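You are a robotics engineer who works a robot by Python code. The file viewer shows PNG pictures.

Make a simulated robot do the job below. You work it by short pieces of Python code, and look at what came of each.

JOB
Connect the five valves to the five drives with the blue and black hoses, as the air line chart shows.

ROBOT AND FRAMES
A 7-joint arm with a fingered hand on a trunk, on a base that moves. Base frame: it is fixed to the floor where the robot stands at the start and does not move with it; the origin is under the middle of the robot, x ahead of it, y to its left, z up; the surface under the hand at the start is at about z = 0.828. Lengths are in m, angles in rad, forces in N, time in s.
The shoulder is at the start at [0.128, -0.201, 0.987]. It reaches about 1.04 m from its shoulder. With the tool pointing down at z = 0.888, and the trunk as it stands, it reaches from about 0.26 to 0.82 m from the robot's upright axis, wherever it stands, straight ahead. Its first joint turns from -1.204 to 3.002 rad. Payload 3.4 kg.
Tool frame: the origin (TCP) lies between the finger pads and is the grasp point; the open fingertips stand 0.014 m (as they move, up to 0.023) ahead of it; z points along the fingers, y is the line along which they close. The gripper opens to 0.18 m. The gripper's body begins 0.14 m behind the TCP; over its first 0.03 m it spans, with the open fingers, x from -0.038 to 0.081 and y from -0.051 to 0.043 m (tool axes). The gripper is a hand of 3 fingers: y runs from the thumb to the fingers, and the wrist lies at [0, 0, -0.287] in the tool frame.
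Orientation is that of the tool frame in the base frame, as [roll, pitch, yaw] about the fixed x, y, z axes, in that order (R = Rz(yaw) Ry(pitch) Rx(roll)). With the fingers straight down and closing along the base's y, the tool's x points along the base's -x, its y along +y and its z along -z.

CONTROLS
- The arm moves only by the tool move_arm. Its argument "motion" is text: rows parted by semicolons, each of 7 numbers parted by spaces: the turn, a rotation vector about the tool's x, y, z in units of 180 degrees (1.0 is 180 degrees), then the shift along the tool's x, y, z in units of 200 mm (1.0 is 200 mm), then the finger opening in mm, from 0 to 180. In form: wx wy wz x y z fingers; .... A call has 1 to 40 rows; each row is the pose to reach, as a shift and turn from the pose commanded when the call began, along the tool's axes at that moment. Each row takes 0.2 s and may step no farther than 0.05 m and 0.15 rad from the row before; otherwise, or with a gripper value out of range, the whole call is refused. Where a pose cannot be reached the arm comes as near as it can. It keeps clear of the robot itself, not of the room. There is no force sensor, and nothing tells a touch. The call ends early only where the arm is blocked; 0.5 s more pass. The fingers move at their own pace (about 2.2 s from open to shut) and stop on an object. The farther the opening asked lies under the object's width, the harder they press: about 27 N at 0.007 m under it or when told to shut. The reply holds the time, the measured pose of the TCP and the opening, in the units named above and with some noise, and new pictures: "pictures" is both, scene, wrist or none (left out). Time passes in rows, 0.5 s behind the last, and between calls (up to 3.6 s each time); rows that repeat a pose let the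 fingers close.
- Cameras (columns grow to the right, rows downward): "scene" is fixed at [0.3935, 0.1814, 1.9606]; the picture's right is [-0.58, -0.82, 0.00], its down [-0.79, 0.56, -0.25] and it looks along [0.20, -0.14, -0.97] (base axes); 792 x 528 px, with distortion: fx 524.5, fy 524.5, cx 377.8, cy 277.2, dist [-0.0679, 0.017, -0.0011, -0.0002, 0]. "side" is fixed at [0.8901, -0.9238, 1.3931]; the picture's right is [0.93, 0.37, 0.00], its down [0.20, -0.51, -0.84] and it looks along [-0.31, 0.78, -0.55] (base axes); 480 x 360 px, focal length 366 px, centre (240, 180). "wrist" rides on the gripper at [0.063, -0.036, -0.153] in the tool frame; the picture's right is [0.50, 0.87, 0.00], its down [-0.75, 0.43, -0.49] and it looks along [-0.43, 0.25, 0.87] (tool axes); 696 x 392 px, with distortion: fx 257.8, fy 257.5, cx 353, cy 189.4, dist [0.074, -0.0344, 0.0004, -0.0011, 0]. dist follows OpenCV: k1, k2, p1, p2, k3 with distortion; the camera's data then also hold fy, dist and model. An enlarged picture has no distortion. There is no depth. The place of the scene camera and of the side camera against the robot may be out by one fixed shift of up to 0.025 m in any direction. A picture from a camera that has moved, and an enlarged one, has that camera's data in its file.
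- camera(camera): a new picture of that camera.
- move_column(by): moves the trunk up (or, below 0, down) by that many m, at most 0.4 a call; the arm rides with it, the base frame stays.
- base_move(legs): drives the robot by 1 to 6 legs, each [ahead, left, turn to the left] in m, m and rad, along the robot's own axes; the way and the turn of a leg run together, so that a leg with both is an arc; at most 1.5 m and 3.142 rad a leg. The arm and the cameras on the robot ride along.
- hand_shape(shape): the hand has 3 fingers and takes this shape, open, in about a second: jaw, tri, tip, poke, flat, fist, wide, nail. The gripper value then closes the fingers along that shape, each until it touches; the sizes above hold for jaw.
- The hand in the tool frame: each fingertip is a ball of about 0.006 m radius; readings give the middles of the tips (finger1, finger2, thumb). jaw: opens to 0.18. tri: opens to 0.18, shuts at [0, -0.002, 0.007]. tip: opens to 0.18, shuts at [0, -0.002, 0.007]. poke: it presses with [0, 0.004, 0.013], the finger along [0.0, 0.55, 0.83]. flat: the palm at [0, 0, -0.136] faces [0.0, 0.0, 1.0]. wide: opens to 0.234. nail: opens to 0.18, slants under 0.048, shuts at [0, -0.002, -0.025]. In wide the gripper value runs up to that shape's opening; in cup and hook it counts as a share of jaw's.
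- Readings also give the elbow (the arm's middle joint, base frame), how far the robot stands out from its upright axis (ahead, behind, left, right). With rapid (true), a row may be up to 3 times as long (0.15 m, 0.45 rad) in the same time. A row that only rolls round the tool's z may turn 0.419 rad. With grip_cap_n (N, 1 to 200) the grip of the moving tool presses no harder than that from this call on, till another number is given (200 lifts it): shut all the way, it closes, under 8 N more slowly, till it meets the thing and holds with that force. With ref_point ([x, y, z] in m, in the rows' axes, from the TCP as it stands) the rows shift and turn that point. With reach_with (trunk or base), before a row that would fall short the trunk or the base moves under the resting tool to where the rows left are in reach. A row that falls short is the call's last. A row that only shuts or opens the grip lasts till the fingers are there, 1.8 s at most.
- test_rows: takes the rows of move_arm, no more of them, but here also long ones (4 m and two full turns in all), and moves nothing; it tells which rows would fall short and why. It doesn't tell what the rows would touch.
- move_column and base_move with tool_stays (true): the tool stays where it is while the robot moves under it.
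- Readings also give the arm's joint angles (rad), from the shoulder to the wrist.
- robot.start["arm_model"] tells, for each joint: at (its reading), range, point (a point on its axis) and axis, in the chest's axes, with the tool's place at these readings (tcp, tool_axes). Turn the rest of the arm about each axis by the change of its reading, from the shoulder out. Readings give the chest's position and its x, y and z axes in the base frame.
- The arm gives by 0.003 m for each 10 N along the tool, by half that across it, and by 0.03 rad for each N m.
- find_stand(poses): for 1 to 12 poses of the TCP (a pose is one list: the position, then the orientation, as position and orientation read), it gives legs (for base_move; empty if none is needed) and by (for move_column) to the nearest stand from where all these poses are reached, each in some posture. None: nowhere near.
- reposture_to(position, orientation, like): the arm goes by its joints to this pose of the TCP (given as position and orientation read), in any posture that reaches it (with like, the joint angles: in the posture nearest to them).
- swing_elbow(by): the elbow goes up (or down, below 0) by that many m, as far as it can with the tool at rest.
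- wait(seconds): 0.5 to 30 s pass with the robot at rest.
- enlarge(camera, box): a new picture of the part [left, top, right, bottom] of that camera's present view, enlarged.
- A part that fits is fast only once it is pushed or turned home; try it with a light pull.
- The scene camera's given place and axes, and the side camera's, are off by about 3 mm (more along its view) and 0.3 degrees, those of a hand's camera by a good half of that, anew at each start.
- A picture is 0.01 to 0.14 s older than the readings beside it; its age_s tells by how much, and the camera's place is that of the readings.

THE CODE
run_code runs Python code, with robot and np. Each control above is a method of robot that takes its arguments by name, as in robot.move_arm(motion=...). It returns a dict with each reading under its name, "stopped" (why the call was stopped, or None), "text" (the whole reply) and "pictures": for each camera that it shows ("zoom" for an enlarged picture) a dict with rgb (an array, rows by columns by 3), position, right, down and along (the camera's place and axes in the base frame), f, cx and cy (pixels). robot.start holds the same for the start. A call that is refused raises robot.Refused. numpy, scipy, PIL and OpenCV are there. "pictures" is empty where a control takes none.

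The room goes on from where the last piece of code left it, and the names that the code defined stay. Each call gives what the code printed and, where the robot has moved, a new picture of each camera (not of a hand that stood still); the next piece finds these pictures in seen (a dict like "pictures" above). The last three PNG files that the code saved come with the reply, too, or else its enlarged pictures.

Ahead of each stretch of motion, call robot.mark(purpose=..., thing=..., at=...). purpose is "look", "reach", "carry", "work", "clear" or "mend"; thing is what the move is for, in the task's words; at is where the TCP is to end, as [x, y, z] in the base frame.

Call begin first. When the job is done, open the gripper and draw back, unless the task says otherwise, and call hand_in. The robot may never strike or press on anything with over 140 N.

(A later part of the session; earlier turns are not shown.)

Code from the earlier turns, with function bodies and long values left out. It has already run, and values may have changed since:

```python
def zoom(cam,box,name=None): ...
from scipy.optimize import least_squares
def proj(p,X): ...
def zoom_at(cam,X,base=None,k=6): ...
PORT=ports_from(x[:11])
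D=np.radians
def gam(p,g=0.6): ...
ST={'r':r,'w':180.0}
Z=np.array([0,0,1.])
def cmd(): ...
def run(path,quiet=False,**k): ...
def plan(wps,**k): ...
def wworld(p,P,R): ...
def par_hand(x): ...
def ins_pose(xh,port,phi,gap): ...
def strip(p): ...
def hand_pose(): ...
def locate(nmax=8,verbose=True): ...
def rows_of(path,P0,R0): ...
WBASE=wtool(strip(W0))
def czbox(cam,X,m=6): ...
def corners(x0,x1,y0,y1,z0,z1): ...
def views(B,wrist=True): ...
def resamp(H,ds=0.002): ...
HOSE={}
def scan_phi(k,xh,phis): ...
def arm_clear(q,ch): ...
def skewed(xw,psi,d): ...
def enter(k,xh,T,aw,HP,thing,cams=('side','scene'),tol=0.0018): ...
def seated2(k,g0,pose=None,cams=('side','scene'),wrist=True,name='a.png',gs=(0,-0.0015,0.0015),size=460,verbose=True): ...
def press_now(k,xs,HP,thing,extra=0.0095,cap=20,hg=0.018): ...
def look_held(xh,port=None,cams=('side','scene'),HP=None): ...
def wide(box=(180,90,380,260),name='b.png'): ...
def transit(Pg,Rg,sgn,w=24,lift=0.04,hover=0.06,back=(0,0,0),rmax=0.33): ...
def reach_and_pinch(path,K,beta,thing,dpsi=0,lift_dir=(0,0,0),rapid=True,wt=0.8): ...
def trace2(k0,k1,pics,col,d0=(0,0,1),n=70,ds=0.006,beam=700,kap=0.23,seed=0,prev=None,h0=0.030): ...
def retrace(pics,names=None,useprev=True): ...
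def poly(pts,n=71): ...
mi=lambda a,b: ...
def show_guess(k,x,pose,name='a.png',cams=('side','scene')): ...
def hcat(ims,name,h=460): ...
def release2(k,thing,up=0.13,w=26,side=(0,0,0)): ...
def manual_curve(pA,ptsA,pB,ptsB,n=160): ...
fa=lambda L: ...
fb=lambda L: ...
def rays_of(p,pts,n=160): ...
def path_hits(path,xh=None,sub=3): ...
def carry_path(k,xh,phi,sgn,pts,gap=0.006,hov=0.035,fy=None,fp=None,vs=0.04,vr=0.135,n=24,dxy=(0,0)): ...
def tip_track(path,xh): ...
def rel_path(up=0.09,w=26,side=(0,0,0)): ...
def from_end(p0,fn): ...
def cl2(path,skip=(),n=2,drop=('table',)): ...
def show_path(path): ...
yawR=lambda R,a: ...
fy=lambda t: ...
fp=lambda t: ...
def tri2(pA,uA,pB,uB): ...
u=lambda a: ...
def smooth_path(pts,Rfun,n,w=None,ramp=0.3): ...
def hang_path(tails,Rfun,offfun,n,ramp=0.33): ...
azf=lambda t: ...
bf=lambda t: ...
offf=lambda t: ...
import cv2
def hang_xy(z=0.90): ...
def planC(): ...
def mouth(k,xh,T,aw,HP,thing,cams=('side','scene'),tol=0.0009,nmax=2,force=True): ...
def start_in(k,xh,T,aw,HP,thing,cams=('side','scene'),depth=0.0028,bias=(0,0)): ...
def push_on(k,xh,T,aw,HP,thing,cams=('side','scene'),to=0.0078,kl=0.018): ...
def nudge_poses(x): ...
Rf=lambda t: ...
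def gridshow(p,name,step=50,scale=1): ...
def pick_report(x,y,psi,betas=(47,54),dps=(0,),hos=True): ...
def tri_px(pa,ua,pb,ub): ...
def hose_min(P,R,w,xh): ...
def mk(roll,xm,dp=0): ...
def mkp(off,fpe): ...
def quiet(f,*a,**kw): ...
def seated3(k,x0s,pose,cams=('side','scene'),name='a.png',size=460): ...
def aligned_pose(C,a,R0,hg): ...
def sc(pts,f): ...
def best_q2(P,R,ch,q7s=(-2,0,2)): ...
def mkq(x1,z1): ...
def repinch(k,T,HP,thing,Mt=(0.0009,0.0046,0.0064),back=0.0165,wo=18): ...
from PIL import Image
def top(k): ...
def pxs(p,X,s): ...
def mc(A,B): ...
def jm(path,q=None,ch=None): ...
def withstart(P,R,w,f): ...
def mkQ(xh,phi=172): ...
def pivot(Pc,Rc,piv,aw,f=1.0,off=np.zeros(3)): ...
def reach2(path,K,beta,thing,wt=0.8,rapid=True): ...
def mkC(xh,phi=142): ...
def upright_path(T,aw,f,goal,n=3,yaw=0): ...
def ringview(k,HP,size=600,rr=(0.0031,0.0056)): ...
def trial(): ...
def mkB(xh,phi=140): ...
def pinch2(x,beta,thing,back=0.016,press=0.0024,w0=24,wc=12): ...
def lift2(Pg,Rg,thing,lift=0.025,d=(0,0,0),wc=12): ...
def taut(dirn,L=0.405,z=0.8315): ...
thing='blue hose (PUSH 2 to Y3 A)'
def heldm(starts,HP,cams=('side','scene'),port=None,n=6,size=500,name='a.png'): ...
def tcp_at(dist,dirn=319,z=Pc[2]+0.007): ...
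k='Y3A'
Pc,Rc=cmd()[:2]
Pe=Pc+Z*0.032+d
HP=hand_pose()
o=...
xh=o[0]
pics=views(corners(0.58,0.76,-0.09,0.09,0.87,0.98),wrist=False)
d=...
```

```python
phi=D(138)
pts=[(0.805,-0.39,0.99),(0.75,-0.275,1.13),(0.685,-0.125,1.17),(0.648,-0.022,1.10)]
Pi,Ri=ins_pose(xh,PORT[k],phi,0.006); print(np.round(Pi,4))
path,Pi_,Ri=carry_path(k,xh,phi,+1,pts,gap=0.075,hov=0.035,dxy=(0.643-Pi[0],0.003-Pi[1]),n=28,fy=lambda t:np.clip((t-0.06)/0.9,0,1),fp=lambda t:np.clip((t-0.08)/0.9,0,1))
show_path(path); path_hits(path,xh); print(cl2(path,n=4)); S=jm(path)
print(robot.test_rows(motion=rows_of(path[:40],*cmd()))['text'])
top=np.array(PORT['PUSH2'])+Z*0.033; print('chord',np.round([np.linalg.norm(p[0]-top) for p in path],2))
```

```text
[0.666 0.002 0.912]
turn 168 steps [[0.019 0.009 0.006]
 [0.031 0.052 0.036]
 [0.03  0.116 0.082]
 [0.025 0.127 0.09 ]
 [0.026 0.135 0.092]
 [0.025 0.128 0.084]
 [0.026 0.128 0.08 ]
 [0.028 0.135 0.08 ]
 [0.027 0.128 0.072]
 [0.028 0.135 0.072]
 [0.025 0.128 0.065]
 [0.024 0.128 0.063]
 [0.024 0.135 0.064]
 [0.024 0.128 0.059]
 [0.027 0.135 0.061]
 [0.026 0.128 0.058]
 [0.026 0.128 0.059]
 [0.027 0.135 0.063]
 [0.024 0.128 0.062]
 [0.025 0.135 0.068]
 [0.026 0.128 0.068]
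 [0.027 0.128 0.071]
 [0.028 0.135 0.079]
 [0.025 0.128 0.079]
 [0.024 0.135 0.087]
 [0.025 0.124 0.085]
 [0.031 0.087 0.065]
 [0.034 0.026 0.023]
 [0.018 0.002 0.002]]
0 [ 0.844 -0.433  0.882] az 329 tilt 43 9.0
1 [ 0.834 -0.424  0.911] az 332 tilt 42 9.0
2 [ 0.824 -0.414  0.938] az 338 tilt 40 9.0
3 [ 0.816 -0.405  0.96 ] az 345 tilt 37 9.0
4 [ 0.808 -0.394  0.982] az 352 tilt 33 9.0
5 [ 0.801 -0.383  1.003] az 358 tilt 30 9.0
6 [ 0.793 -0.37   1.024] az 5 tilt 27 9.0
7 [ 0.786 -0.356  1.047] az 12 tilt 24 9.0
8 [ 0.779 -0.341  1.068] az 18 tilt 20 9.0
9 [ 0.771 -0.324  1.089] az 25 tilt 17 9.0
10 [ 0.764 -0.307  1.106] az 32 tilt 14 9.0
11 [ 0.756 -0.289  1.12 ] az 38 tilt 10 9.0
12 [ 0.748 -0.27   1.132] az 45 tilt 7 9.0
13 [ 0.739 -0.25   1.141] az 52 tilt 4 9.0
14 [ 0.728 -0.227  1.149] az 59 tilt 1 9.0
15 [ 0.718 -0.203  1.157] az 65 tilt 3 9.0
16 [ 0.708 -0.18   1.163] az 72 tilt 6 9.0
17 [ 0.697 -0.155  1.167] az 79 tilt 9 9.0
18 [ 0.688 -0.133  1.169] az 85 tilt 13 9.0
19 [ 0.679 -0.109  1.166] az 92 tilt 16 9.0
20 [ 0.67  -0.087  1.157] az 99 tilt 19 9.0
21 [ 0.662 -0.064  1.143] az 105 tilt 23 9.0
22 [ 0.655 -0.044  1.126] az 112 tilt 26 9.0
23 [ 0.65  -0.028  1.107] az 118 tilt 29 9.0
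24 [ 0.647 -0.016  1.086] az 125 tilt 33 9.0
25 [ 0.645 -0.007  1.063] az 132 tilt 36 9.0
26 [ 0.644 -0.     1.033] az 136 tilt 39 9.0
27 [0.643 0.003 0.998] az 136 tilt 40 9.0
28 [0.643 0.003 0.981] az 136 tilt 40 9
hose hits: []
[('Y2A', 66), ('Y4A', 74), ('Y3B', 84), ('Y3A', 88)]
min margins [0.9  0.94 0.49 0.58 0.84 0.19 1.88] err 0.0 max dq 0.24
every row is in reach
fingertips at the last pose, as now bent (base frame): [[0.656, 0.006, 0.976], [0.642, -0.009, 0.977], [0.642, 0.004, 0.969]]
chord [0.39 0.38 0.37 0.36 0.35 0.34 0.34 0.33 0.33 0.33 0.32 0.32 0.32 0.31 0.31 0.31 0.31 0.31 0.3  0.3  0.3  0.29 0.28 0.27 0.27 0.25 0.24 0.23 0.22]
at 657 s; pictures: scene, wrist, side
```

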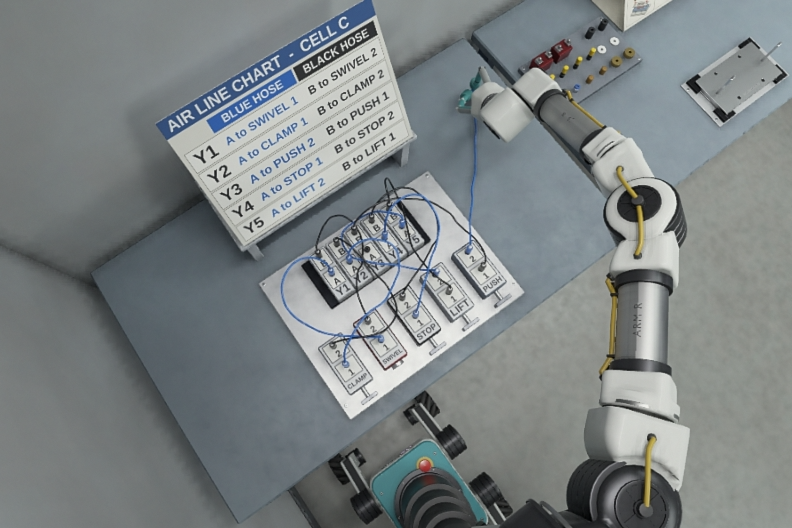

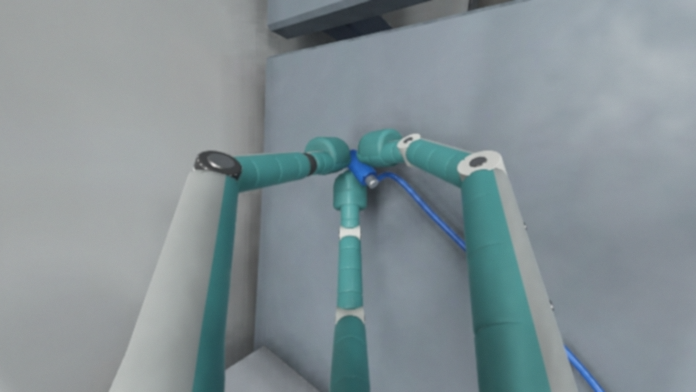

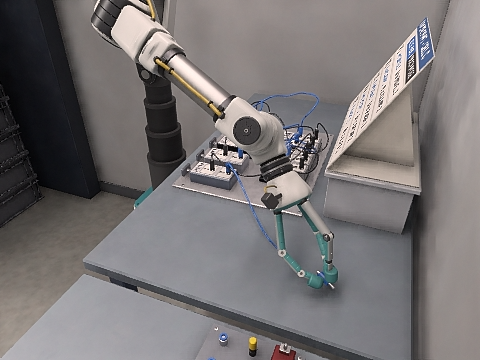

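```python
robot.mark(purpose='carry',thing=thing,at=list(map(float,path[-1][0])))
r=run(path)
HP=locate()
o=look_held(xh,HP=HP); print(o[0])
```

```text
t 664.1 pos [0.6438, 0.0024, 0.9811] ori [2.446, 0.028, 0.806] w 0.0056 stopped None
 tips [[0.0119, 0.0052, 0.0083], [-0.0105, 0.0048, 0.0072], [0.0001, -0.0071, 0.0073]] 
 q [1.95, 0.51, -2.155, 1.936, -1.988, 1.508, -0.923] elbow [0.453, -0.1583, 1.3945] chest [0.1011, 0.1994, 1.2878]
 err mm [ 0.8 -0.6  0.5] cam [ 2.  -1.2  1.7] rad [ 0.005 -0.001 -0.005]
rings [('Y3A', [0.5, -0.0])] 
 corr [-0.4 -0.1 -0.1] [-0.  0. -0.] res 0.1
in hand M [1.6 6.9 8.4] beta 39.8 side 2.9 back 13.7 shift [-0.2  0.1  0.4] ['side', 'scene'] [(45, 35), (77, 67), (29, 3)] 
 tip [ 0.653 -0.004  0.952] axis [ 0.017  0.015 -1.   ]
90 [1.5 7.4 7.9] beta 39.8 side 2.9 back 14.5 [-0.2 -0.   0.3] [(45, 34), (78, 68), (29, 2)] [ 0.653 -0.004  0.952] [ 0.017  0.016 -1.   ]
88 [1.5 7.4 7.8] beta 39.7 side 2.9 back 14.4 [-0.1 -0.1  0.3] [(45, 33), (77, 66), (28, 3)] [ 0.653 -0.004  0.952] [ 0.017  0.013 -1.   ]
87 [1.5 7.5 7.9] beta 39.9 side 3.0 back 14.5 [-0.1 -0.1  0.3] [(45, 35), (75, 64), (29, 2)] [ 0.653 -0.004  0.952] [ 0.016  0.019 -1.   ]
[0.002 0.007 0.008 0.694 0.051 0.014]
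at 664 s; pictures: scene, wrist, side, a.png
```

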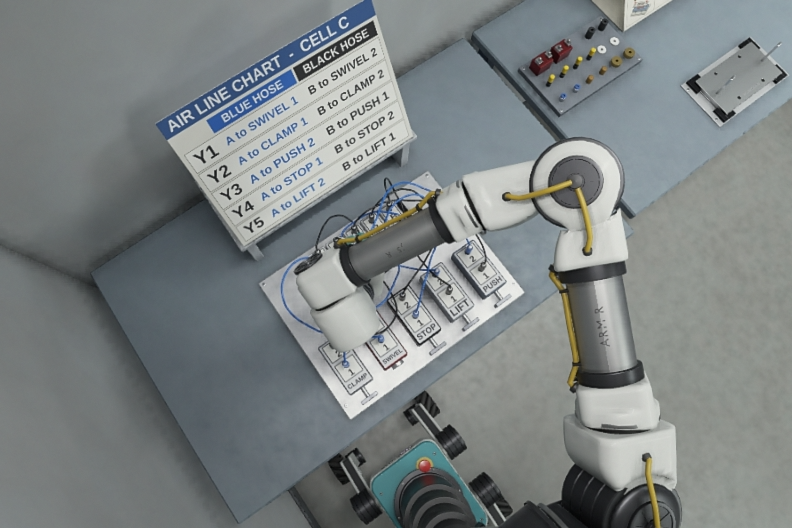

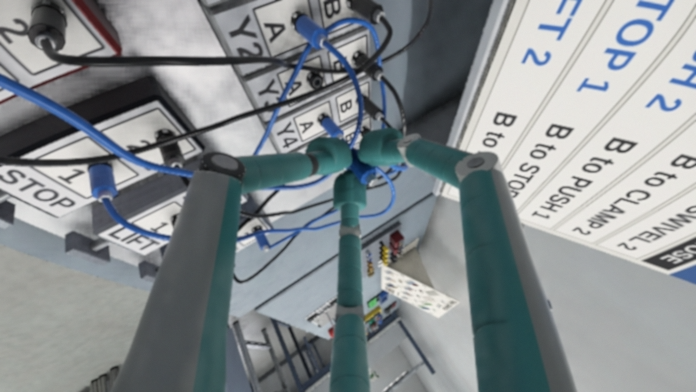

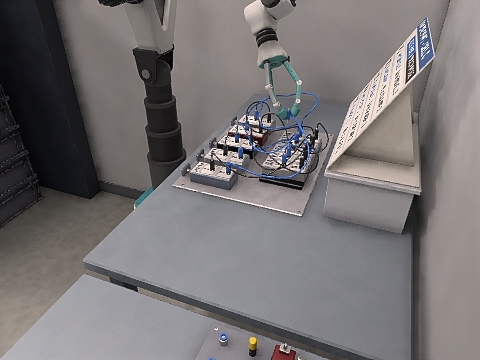

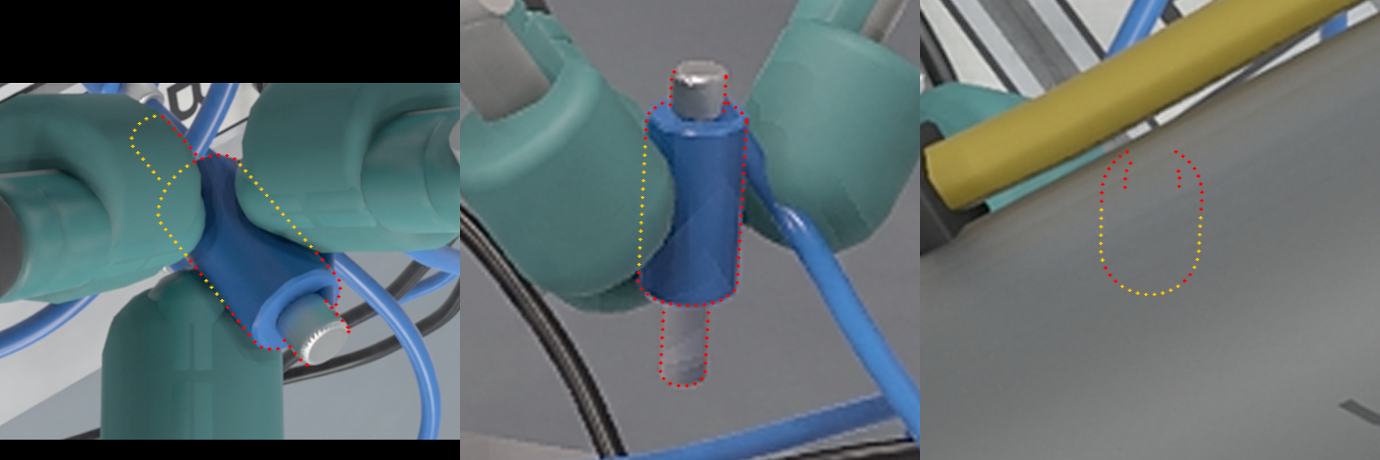

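```python
xh,T,aw,_=o
pics=views(corners(0.54,0.78,-0.20,0.05,0.87,1.0),wrist=False)
gridshow(pics[0],'a.png',scale=1.6); gridshow(pics[1],'b.png',scale=2.2)
z=zoom('wrist',[230,0,470,260]); Image.fromarray(gam(z,0.8)).resize((int(z['rgb'].shape[1]*2),int(z['rgb'].shape[0]*2)),Image.BICUBIC).save('c.png')
```

```text
at 664 s; pictures: a.png, b.png, c.png
```

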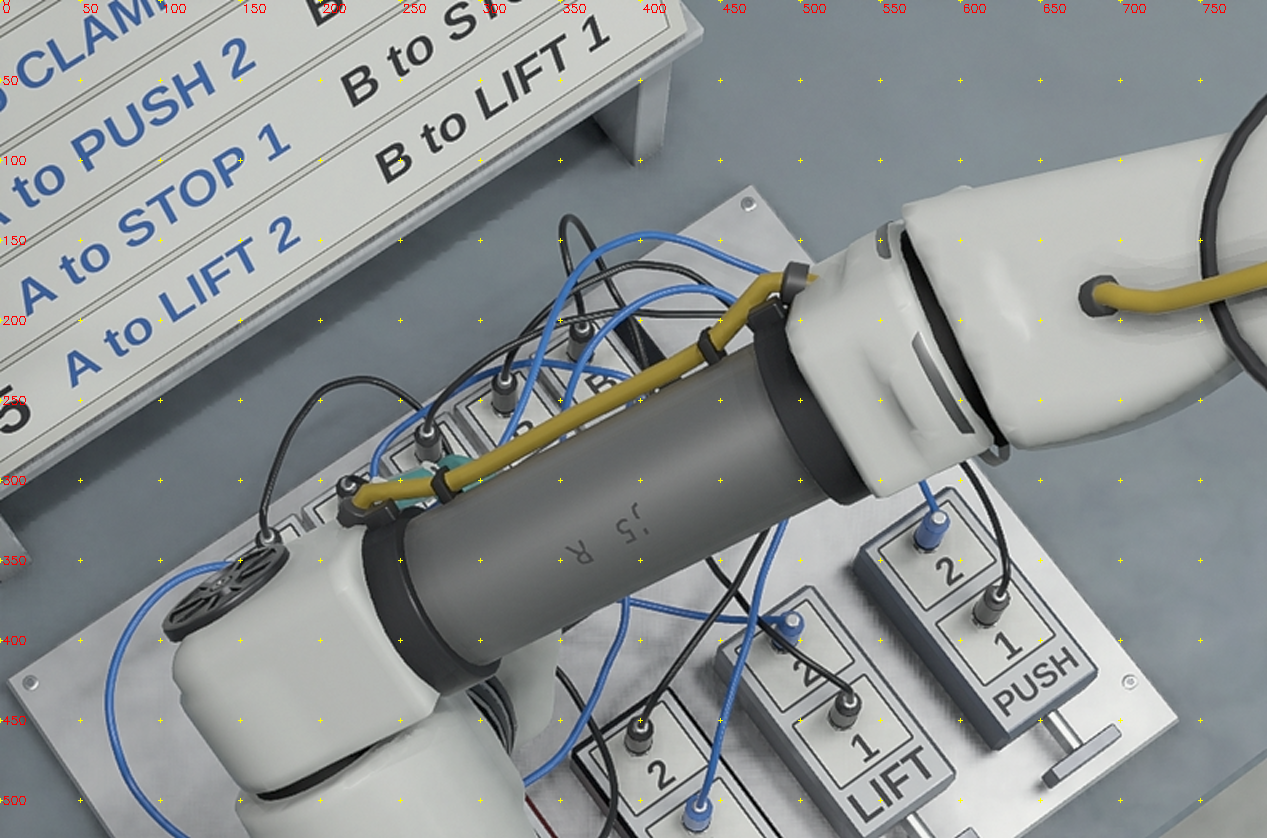

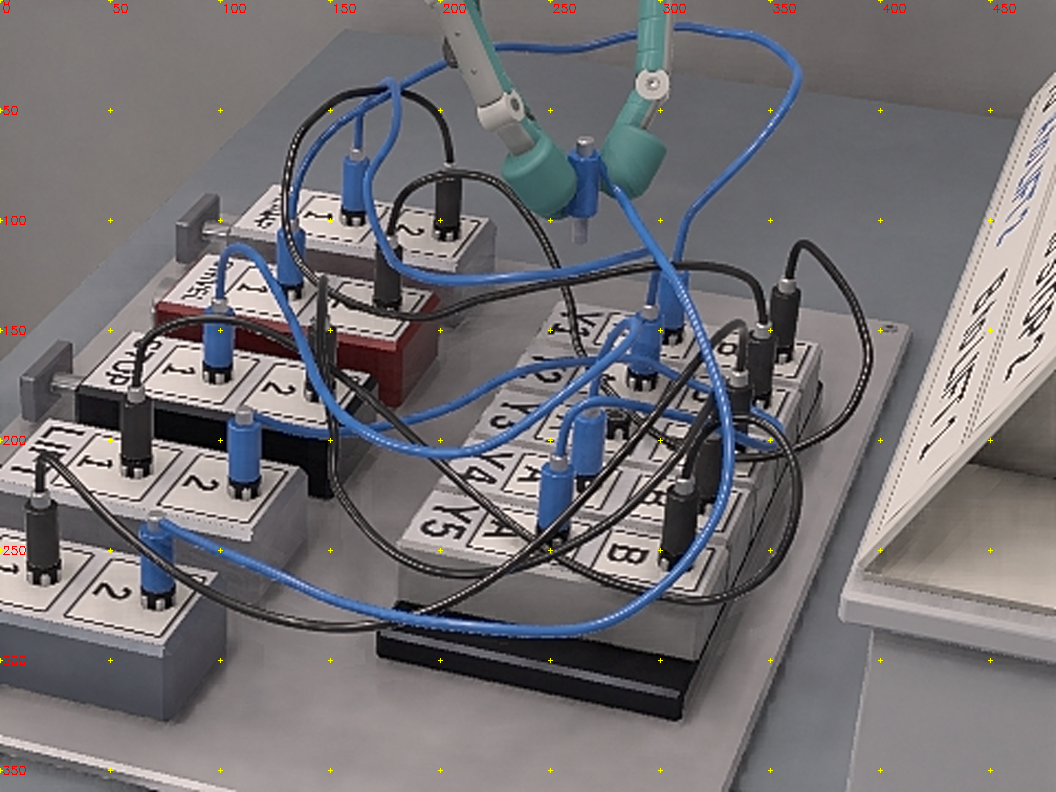

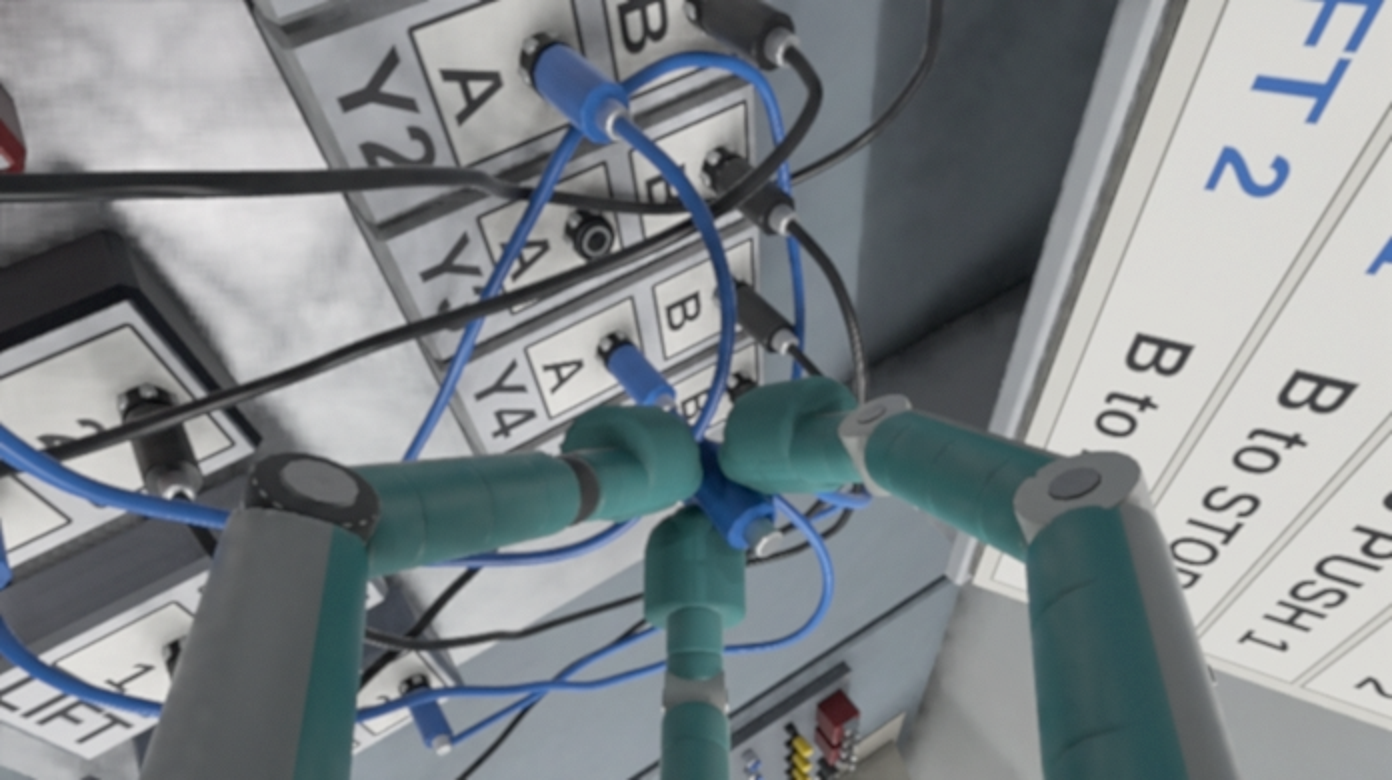

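```python
Pc,Rc=cmd()[:2]; off=HP[0]-Pc
up=upright_path(T,aw,1.0,np.array(PORT[k])+Z*0.007,1)
Pi,Ri=up[-1][:2]; print(np.round(Pi,4))
w=ST['w']
path=plan([(np.array([0.6445,0.003,0.955]),Ri,w),(np.array([0.649,0.0035,0.936]),Ri,w),(Pi+np.array([-0.002,0,0.013]),Ri,w),(Pi,Ri,w)],vs=0.012,vr=0.1,blend=0.6)
show_path(path); path_hits(path,xh); print(cl2(path,skip=(k,),n=4))
robot.mark(purpose='carry',thing=thing,at=list(map(float,Pi)))
r=run(path)
HP=locate()
o=look_held(xh,HP=HP); xh,T,aw,_=o; print(np.round(1000*(T-np.array(PORT[k])),2),np.round(aw,3))
```

```text
[0.664 0.005 0.914]
0 [0.643 0.003 0.975] az 136 tilt 40 9.0
1 [0.644 0.003 0.966] az 136 tilt 40 9.0
2 [0.645 0.003 0.954] az 136 tilt 40 9.0
3 [0.647 0.003 0.944] az 136 tilt 40 9.0
4 [0.653 0.004 0.934] az 136 tilt 40 9.0
5 [0.659 0.004 0.927] az 136 tilt 40 9.0
6 [0.663 0.005 0.918] az 136 tilt 40 9.0
7 [0.664 0.005 0.914] az 136 tilt 40 9
hose hits: [(np.float64(4.0), {'b5': (4, 'plug')}), (np.float64(4.3), {'b5': (2, 'f1t')}), (np.float64(4.7), {'k5': (4, 'thd'), 'b5': (0, 'f1d')}), (np.float64(5.0), {'k5': (1, 'thd'), 'b5': (-2, 'f1d')}), (np.float64(5.3), {'k5': (-2, 'thd'), 'b5': (-5, 'f1d')}), (np.float64(5.7), {'k1': (3, 'thp'), 'k5': (-4, 'thd'), 'b5': (-6, 'f1d')}), (np.float64(6.0), {'k1': (0, 'thp'), 'k5': (-6, 'thd'), 'b5': (-5, 'f1d')}), (np.float64(6.3), {'k1': (-2, 'thp'), 'k5': (-5, 'thd'), 'b5': (-3, 'f1d')}), (np.float64(6.7), {'k1': (-4, 'thp'), 'k5': (-3, 'thd'), 'b5': (-1, 'f1d')}), (np.float64(7.0), {'k1': (-5, 'thp'), 'k5': (-1, 'thd'), 'b5': (1, 'f2m')}), (np.float64(7.3), {'k1': (-5, 'thp'), 'k5': (0, 'f1d'), 'b5': (1, 'f2m')}), (np.float64(7.7), {'k1': (-6, 'thp'), 'k5': (-1, 'f1d'), 'b5': (1, 'f2m')}), (np.float64(8.0), {'k1': (-6, 'thp'), 'k5': (-2, 'f1m'), 'b5': (2, 'f2m')})]
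[('Y2A', 20), ('valves', 26), ('Y4A', 29), ('Y3B', 32)]
t 666.3 pos [0.6659, 0.0046, 0.9126] ori [2.441, 0.048, 0.811] w 0.0062 stopped None
 tips [[0.0106, 0.006, 0.0082], [-0.0105, 0.0048, 0.0072], [0.0001, -0.0071, 0.0073]] 
 q [1.82, 0.436, -2.206, 1.801, -2.068, 1.438, -0.909] elbow [0.4745, -0.1336, 1.3532] chest [0.1011, 0.201, 1.2883]
 err mm [ 2.1 -0.1 -1. ] cam [ 0.7  0.9 -1. ] rad [ 0.003 -0.008  0.001]
rings [] 
 corr [0. 0. 0.] [0. 0. 0.] res None
in hand M [1.3 7.1 8. ] beta 39.8 side 3.9 back 13.4 shift [-1.   0.6  0.5] ['side', 'scene'] [(45, 32), (68, 39), (25, 0)] 
 tip [ 0.675 -0.002  0.885] axis [ 0.019  0.01  -1.   ]
54 [1.4 7.1 7.8] beta 39.0 side 3.5 back 13.5 [-0.4 -0.3  0.3] [(44, 32), (66, 41), (27, 0)] [ 0.675 -0.001  0.884] [ 0.024 -0.004 -1.   ]
53 [1.3 7.2 7.9] beta 39.1 side 3.6 back 13.6 [-0.4 -0.3  0.3] [(43, 28), (66, 44), (27, 0)] [ 0.675 -0.001  0.884] [ 0.024 -0.002 -1.   ]
52 [1.3 7.2 7.9] beta 39.6 side 3.9 back 13.5 [-0.4 -0.3  0.3] [(45, 30), (66, 42), (27, 0)] [ 0.674 -0.001  0.884] [ 0.021  0.007 -1.   ]
[1.3  1.4  6.05] [ 0.024 -0.004 -1.   ]
at 666 s; pictures: scene, wrist, side, a.png
```

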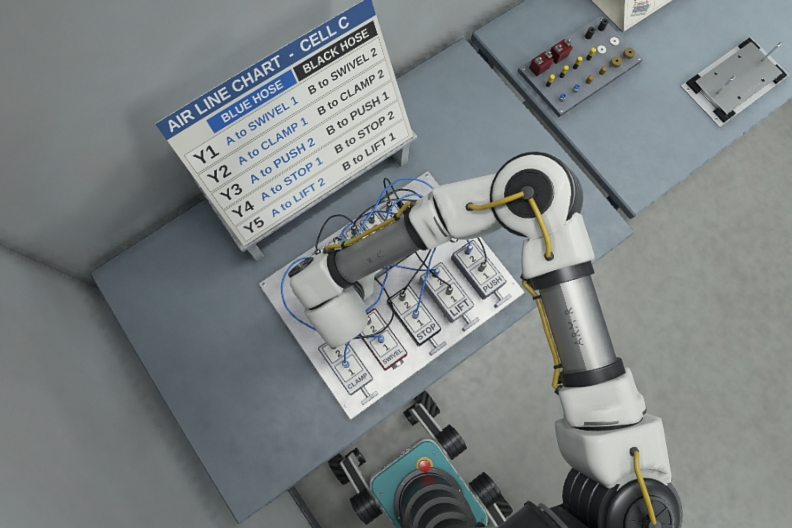

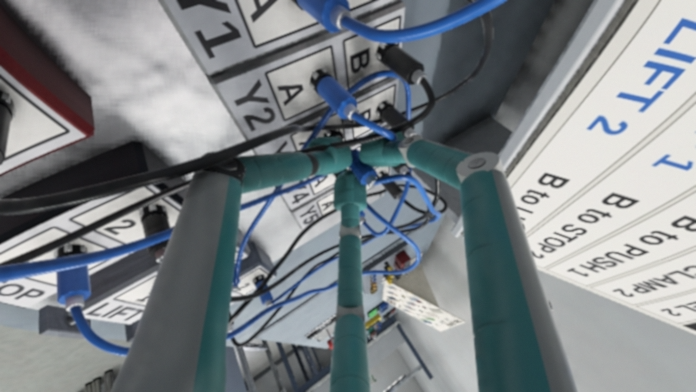

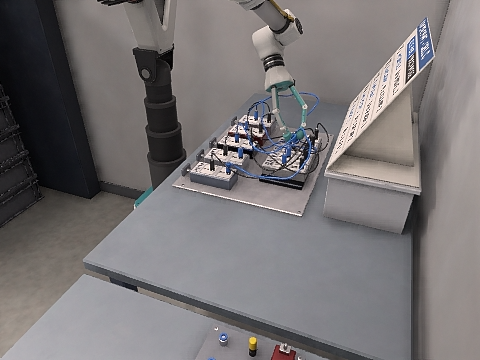

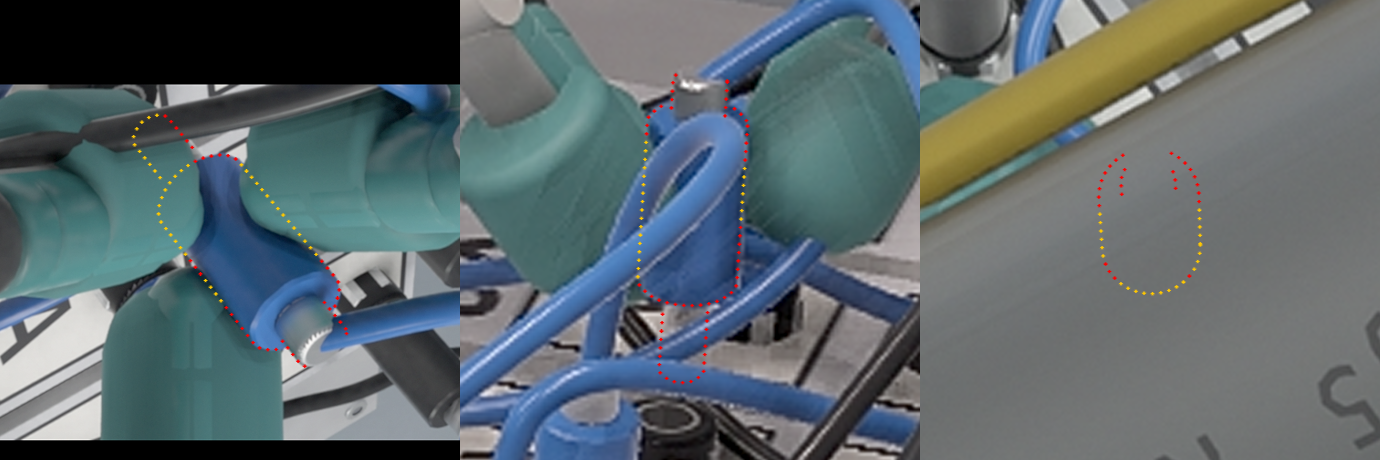

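```python
p0=np.array(PORT[k])
B=corners(p0[0]-0.03,p0[0]+0.03,p0[1]-0.01,p0[1]+0.01,0.872,0.915)
ps=czbox('side',B); im=np.ascontiguousarray(gam(ps,0.8)); im=cv2.resize(im,None,fx=2,fy=2,interpolation=cv2.INTER_CUBIC)
th=np.linspace(0,2*np.pi,24)
for c_,rr_,col in ((p0,0.0035,(255,0,0)),(T,0.003,(255,255,0))):
    for u in proj(ps,c_+np.c_[np.cos(th),np.sin(th),0*th]*rr_): cv2.circle(im,(int(u[0]*2+0.5),int(u[1]*2+0.5)),1,col,-1)
Image.fromarray(im).save('a.png')
P_,R_=HP; b=wworld(WBASE,P_,R_); u=proj(b,np.array([p0,T])); print(u)
c=u.mean(0); z=wworld(zoom('wrist',[c[0]-58,c[1]-40,c[0]+58,c[1]+40]),P_,R_); im=np.ascontiguousarray(gam(z,0.7)); im=cv2.resize(im,None,fx=2,fy=2,interpolation=cv2.INTER_CUBIC)
for c_,rr_,col in ((p0,0.0035,(255,0,0)),(p0,0.006,(255,0,0)),(T,0.003,(255,255,0))):
    for u in proj(z,c_+np.c_[np.cos(th),np.sin(th),0*th]*rr_): cv2.circle(im,(int(u[0]*2+0.5),int(u[1]*2+0.5)),1,col,-1)
Image.fromarray(im).save('b.png')
```

```text
[[336.511 141.548]
 [341.928 144.433]]
at 666 s; pictures: a.png, b.png
```

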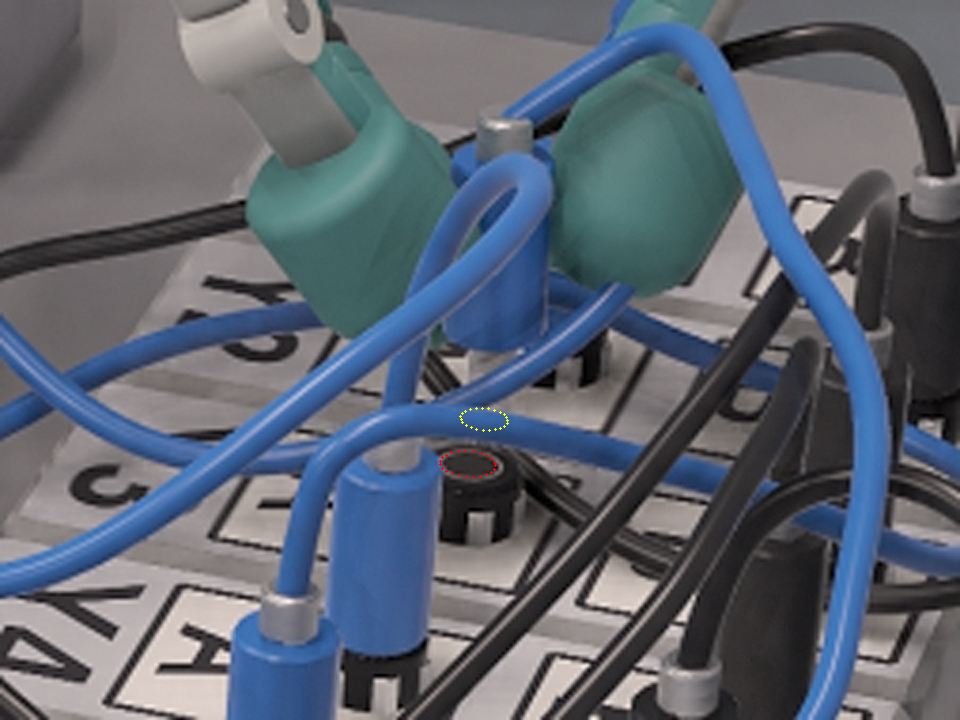

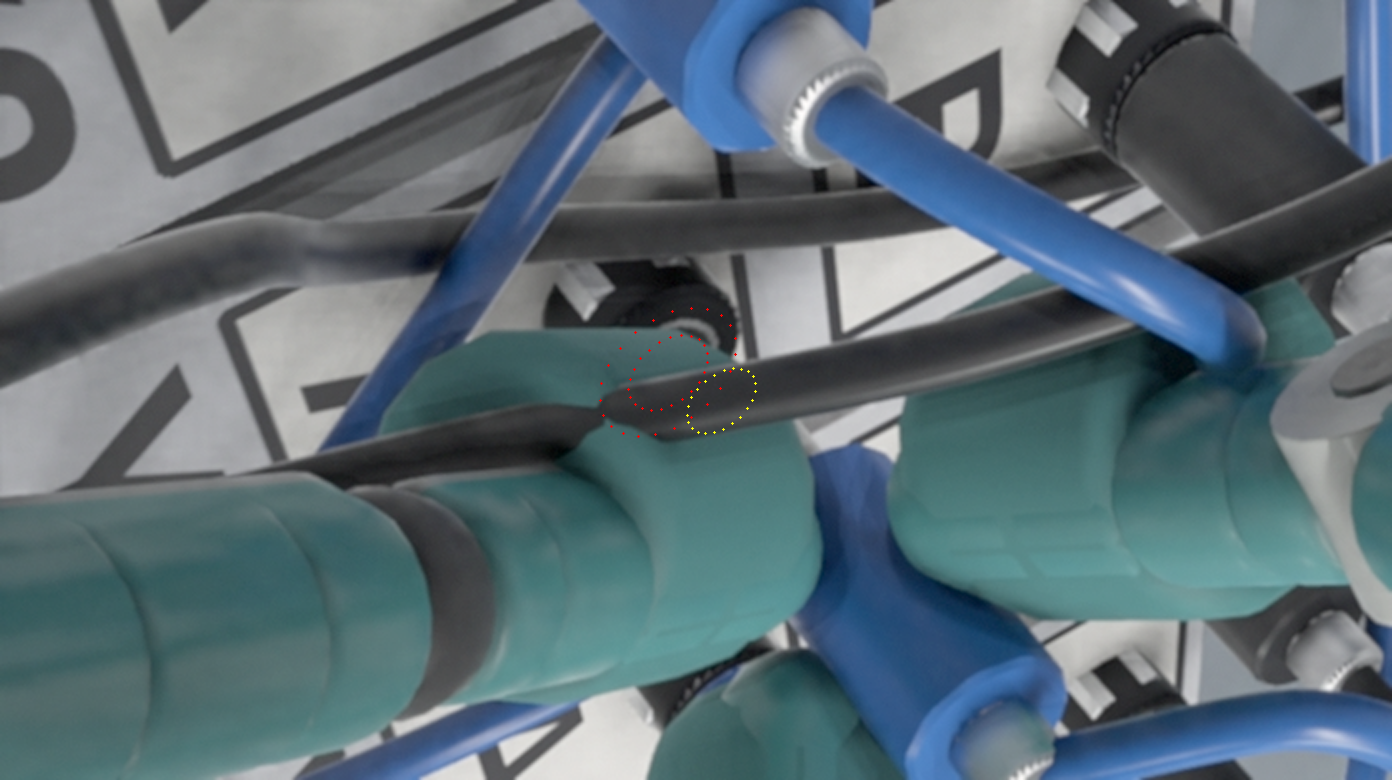

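```python
def pj(p,X): return proj(p,np.array([X]))[0]*2+0.5
zr=strip(z)
# wrist: ring seen displaced by (+8,-17) px ; side: stem vs ring
uv_w=pj(z,p0)+np.array([8,-17.])
C_,a_=par_hand(xh); 
stem_mid=T-aw*0.0105
print('side px/mm',(pj(ps,p0+ps['right']*0.001)-pj(ps,p0)), 'stem model',pj(ps,stem_mid),'body bottom',pj(ps,T-aw*0.013),'ring model',pj(ps,p0))
ring_off=np.array([472,465.5])-pj(ps,p0)
def f(d):
    d=d/1000
    r1=(pj(z,p0-d)-uv_w)/5
    u=pj(ps,stem_mid+d)+ring_off
    return np.r_[r1,(u[0]-495.0)/2.5,d*1000/np.array([1.2,1.2,0.8])]
o_=least_squares(f,np.zeros(3)); print(np.round(o_.x,2),np.round(o_.fun,1)); print('tip offset',np.round((T-p0)*1000+o_.x,2))
# neighbouring seated plugs as a check of the hand pose
for kk,col in (('Y2A','blue'),):
    b=wworld(WBASE,*HP); pz=wworld(zoom_at('wrist',np.array(PORT[kk])+Z*0.015,b),*HP)
    im=np.ascontiguousarray(gam(pz,0.7)); im=cv2.resize(im,None,fx=2,fy=2,interpolation=cv2.INTER_CUBIC)
    for h_,rr_ in ((0.0,0.0064),(0.024,0.0064),(0.030,0.0035)):
        for dd,col_ in ((0*o_.x,(255,0,0)),(o_.x/1000,(0,255,0))):
            for u in proj(pz,np.array(PORT[kk])-dd+Z*h_+np.c_[np.cos(th),np.sin(th),0*th]*rr_): cv2.circle(im,(int(u[0]*2+0.5),int(u[1]*2+0.5)),1,col_,-1)
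    Image.fromarray(im).save('a.png')
```

```text
side px/mm [7.794 0.   ] stem model [489.183 345.638] body bottom [490.338 327.972] ring model [467.874 464.218]
[-0.18 -0.78  0.24] [-1.8  1.4 -1.8 -0.1 -0.6  0.3]
tip offset [1.12 0.62 6.29]
at 666 s; pictures: a.png
```

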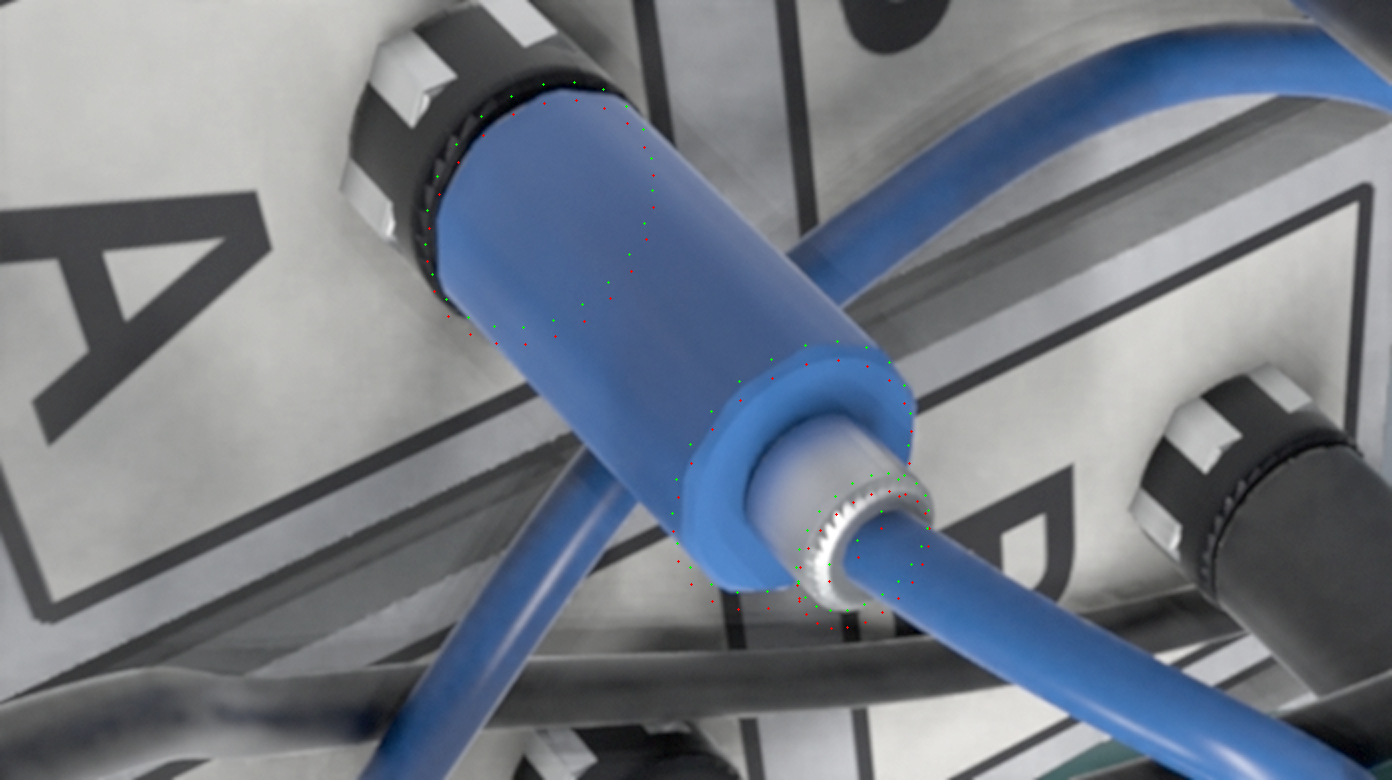

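```python
Pc,Rc=cmd()[:2]; dl=np.array([0.0002,-0.0007,0.0002]); T1=T+dl; off=HP[0]+dl-Pc; print(np.round(off*1000,1))
path=upright_path(T1,aw,0.7,p0+Z*0.0018,2)
robot.mark(purpose='work',thing=thing,at=list(map(float,path[-1][0]-Z*0.008)))
r=run(path)
HP=locate()
o=look_held(xh,HP=HP); xh,T,aw,_=o; print(np.round(1000*(T-p0),2),np.round(aw,3))
def check_mouth(T,HP):
    ps=czbox('side',corners(p0[0]-0.03,p0[0]+0.03,p0[1]-0.01,p0[1]+0.01,0.872,0.915)); im=np.ascontiguousarray(gam(ps,0.8)); im=cv2.resize(im,None,fx=2,fy=2,interpolation=cv2.INTER_CUBIC)
    for c_,rr_,col in ((p0,0.0035,(255,0,0)),(T,0.003,(255,255,0)),(T-aw*0.013,0.0064,(255,255,0))):
        for u in proj(ps,c_+np.c_[np.cos(th),np.sin(th),0*th]*rr_): cv2.circle(im,(int(u[0]*2+0.5),int(u[1]*2+0.5)),1,col,-1)
    Image.fromarray(im).save('b.png')
    b=wworld(WBASE,*HP); c=proj(b,np.array([p0+Z*0.004]))[0]-[0,10]; z=wworld(zoom('wrist',[c[0]-58,c[1]-33,c[0]+58,c[1]+33]),*HP); im=np.ascontiguousarray(gam(z,0.7)); im=cv2.resize(im,None,fx=2,fy=2,interpolation=cv2.INTER_CUBIC)
    pa=np.array(PORT['Y2A'])
    for c_,rr_,col in ((p0,0.0035,(255,0,0)),(p0,0.0064,(255,0,0)),(T,0.003,(255,255,0)),(pa+Z*0.024,0.0064,(255,0,0)),(pa+Z*0.03,0.0035,(255,0,0))):
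        for u in proj(z,c_+np.c_[np.cos(th),np.sin(th),0*th]*rr_): cv2.circle(im,(int(u[0]*2+0.5),int(u[1]*2+0.5)),1,col,-1)
    Image.fromarray(im).save('c.png'); return ps,z
ps,z=check_mouth(T,HP)
```

```text
[ 2.  -0.1 -0.8]
t 667.2 pos [0.6644, 0.0047, 0.9087] ori [2.451, 0.06, 0.812] w 0.0062 stopped None
 tips [[0.0118, 0.0059, 0.0074], [-0.0105, 0.0048, 0.0072], [0.0001, -0.0071, 0.0073]] 
 q [1.813, 0.436, -2.206, 1.794, -2.061, 1.433, -0.922] elbow [0.4752, -0.1364, 1.3505] chest [0.1012, 0.201, 1.2883]
 err mm [ 1.6  0.8 -0.7] cam [ 1.3  1.1 -1.1] rad [-0.002 -0.009  0.001]
rings [] 
 corr [0. 0. 0.] [0. 0. 0.] res None
in hand M [1.5 7.2 7.8] beta 37.7 side 3.8 back 13.5 shift [-1.  -0.5  0.5] ['side', 'scene'] [(46, 36), (74, 47), (27, 0)] 
 tip [ 0.674 -0.002  0.88 ] axis [ 0.028 -0.017 -0.999]
69 [1.5 7.4 7.9] beta 38.0 side 4.1 back 13.7 [-0.8 -0.8  0.3] [(45, 36), (73, 50), (26, 0)] [ 0.674 -0.002  0.88 ] [ 0.027 -0.01  -1.   ]
62 [1.5 7.4 7.9] beta 38.1 side 4.1 back 13.7 [-0.8 -0.8  0.2] [(45, 35), (73, 46), (26, 0)] [ 0.674 -0.002  0.88 ] [ 0.026 -0.01  -1.   ]
60 [1.4 7.5 8. ] beta 38.4 side 4.1 back 13.8 [-1.  -0.5  0.2] [(45, 34), (73, 45), (26, 0)] [ 0.674 -0.002  0.88 ] [ 0.023 -0.006 -1.   ]
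[0.46 0.67 1.93] [ 0.027 -0.01  -1.   ]
at 667 s; pictures: scene, wrist, side, a.png, b.png, c.png
```

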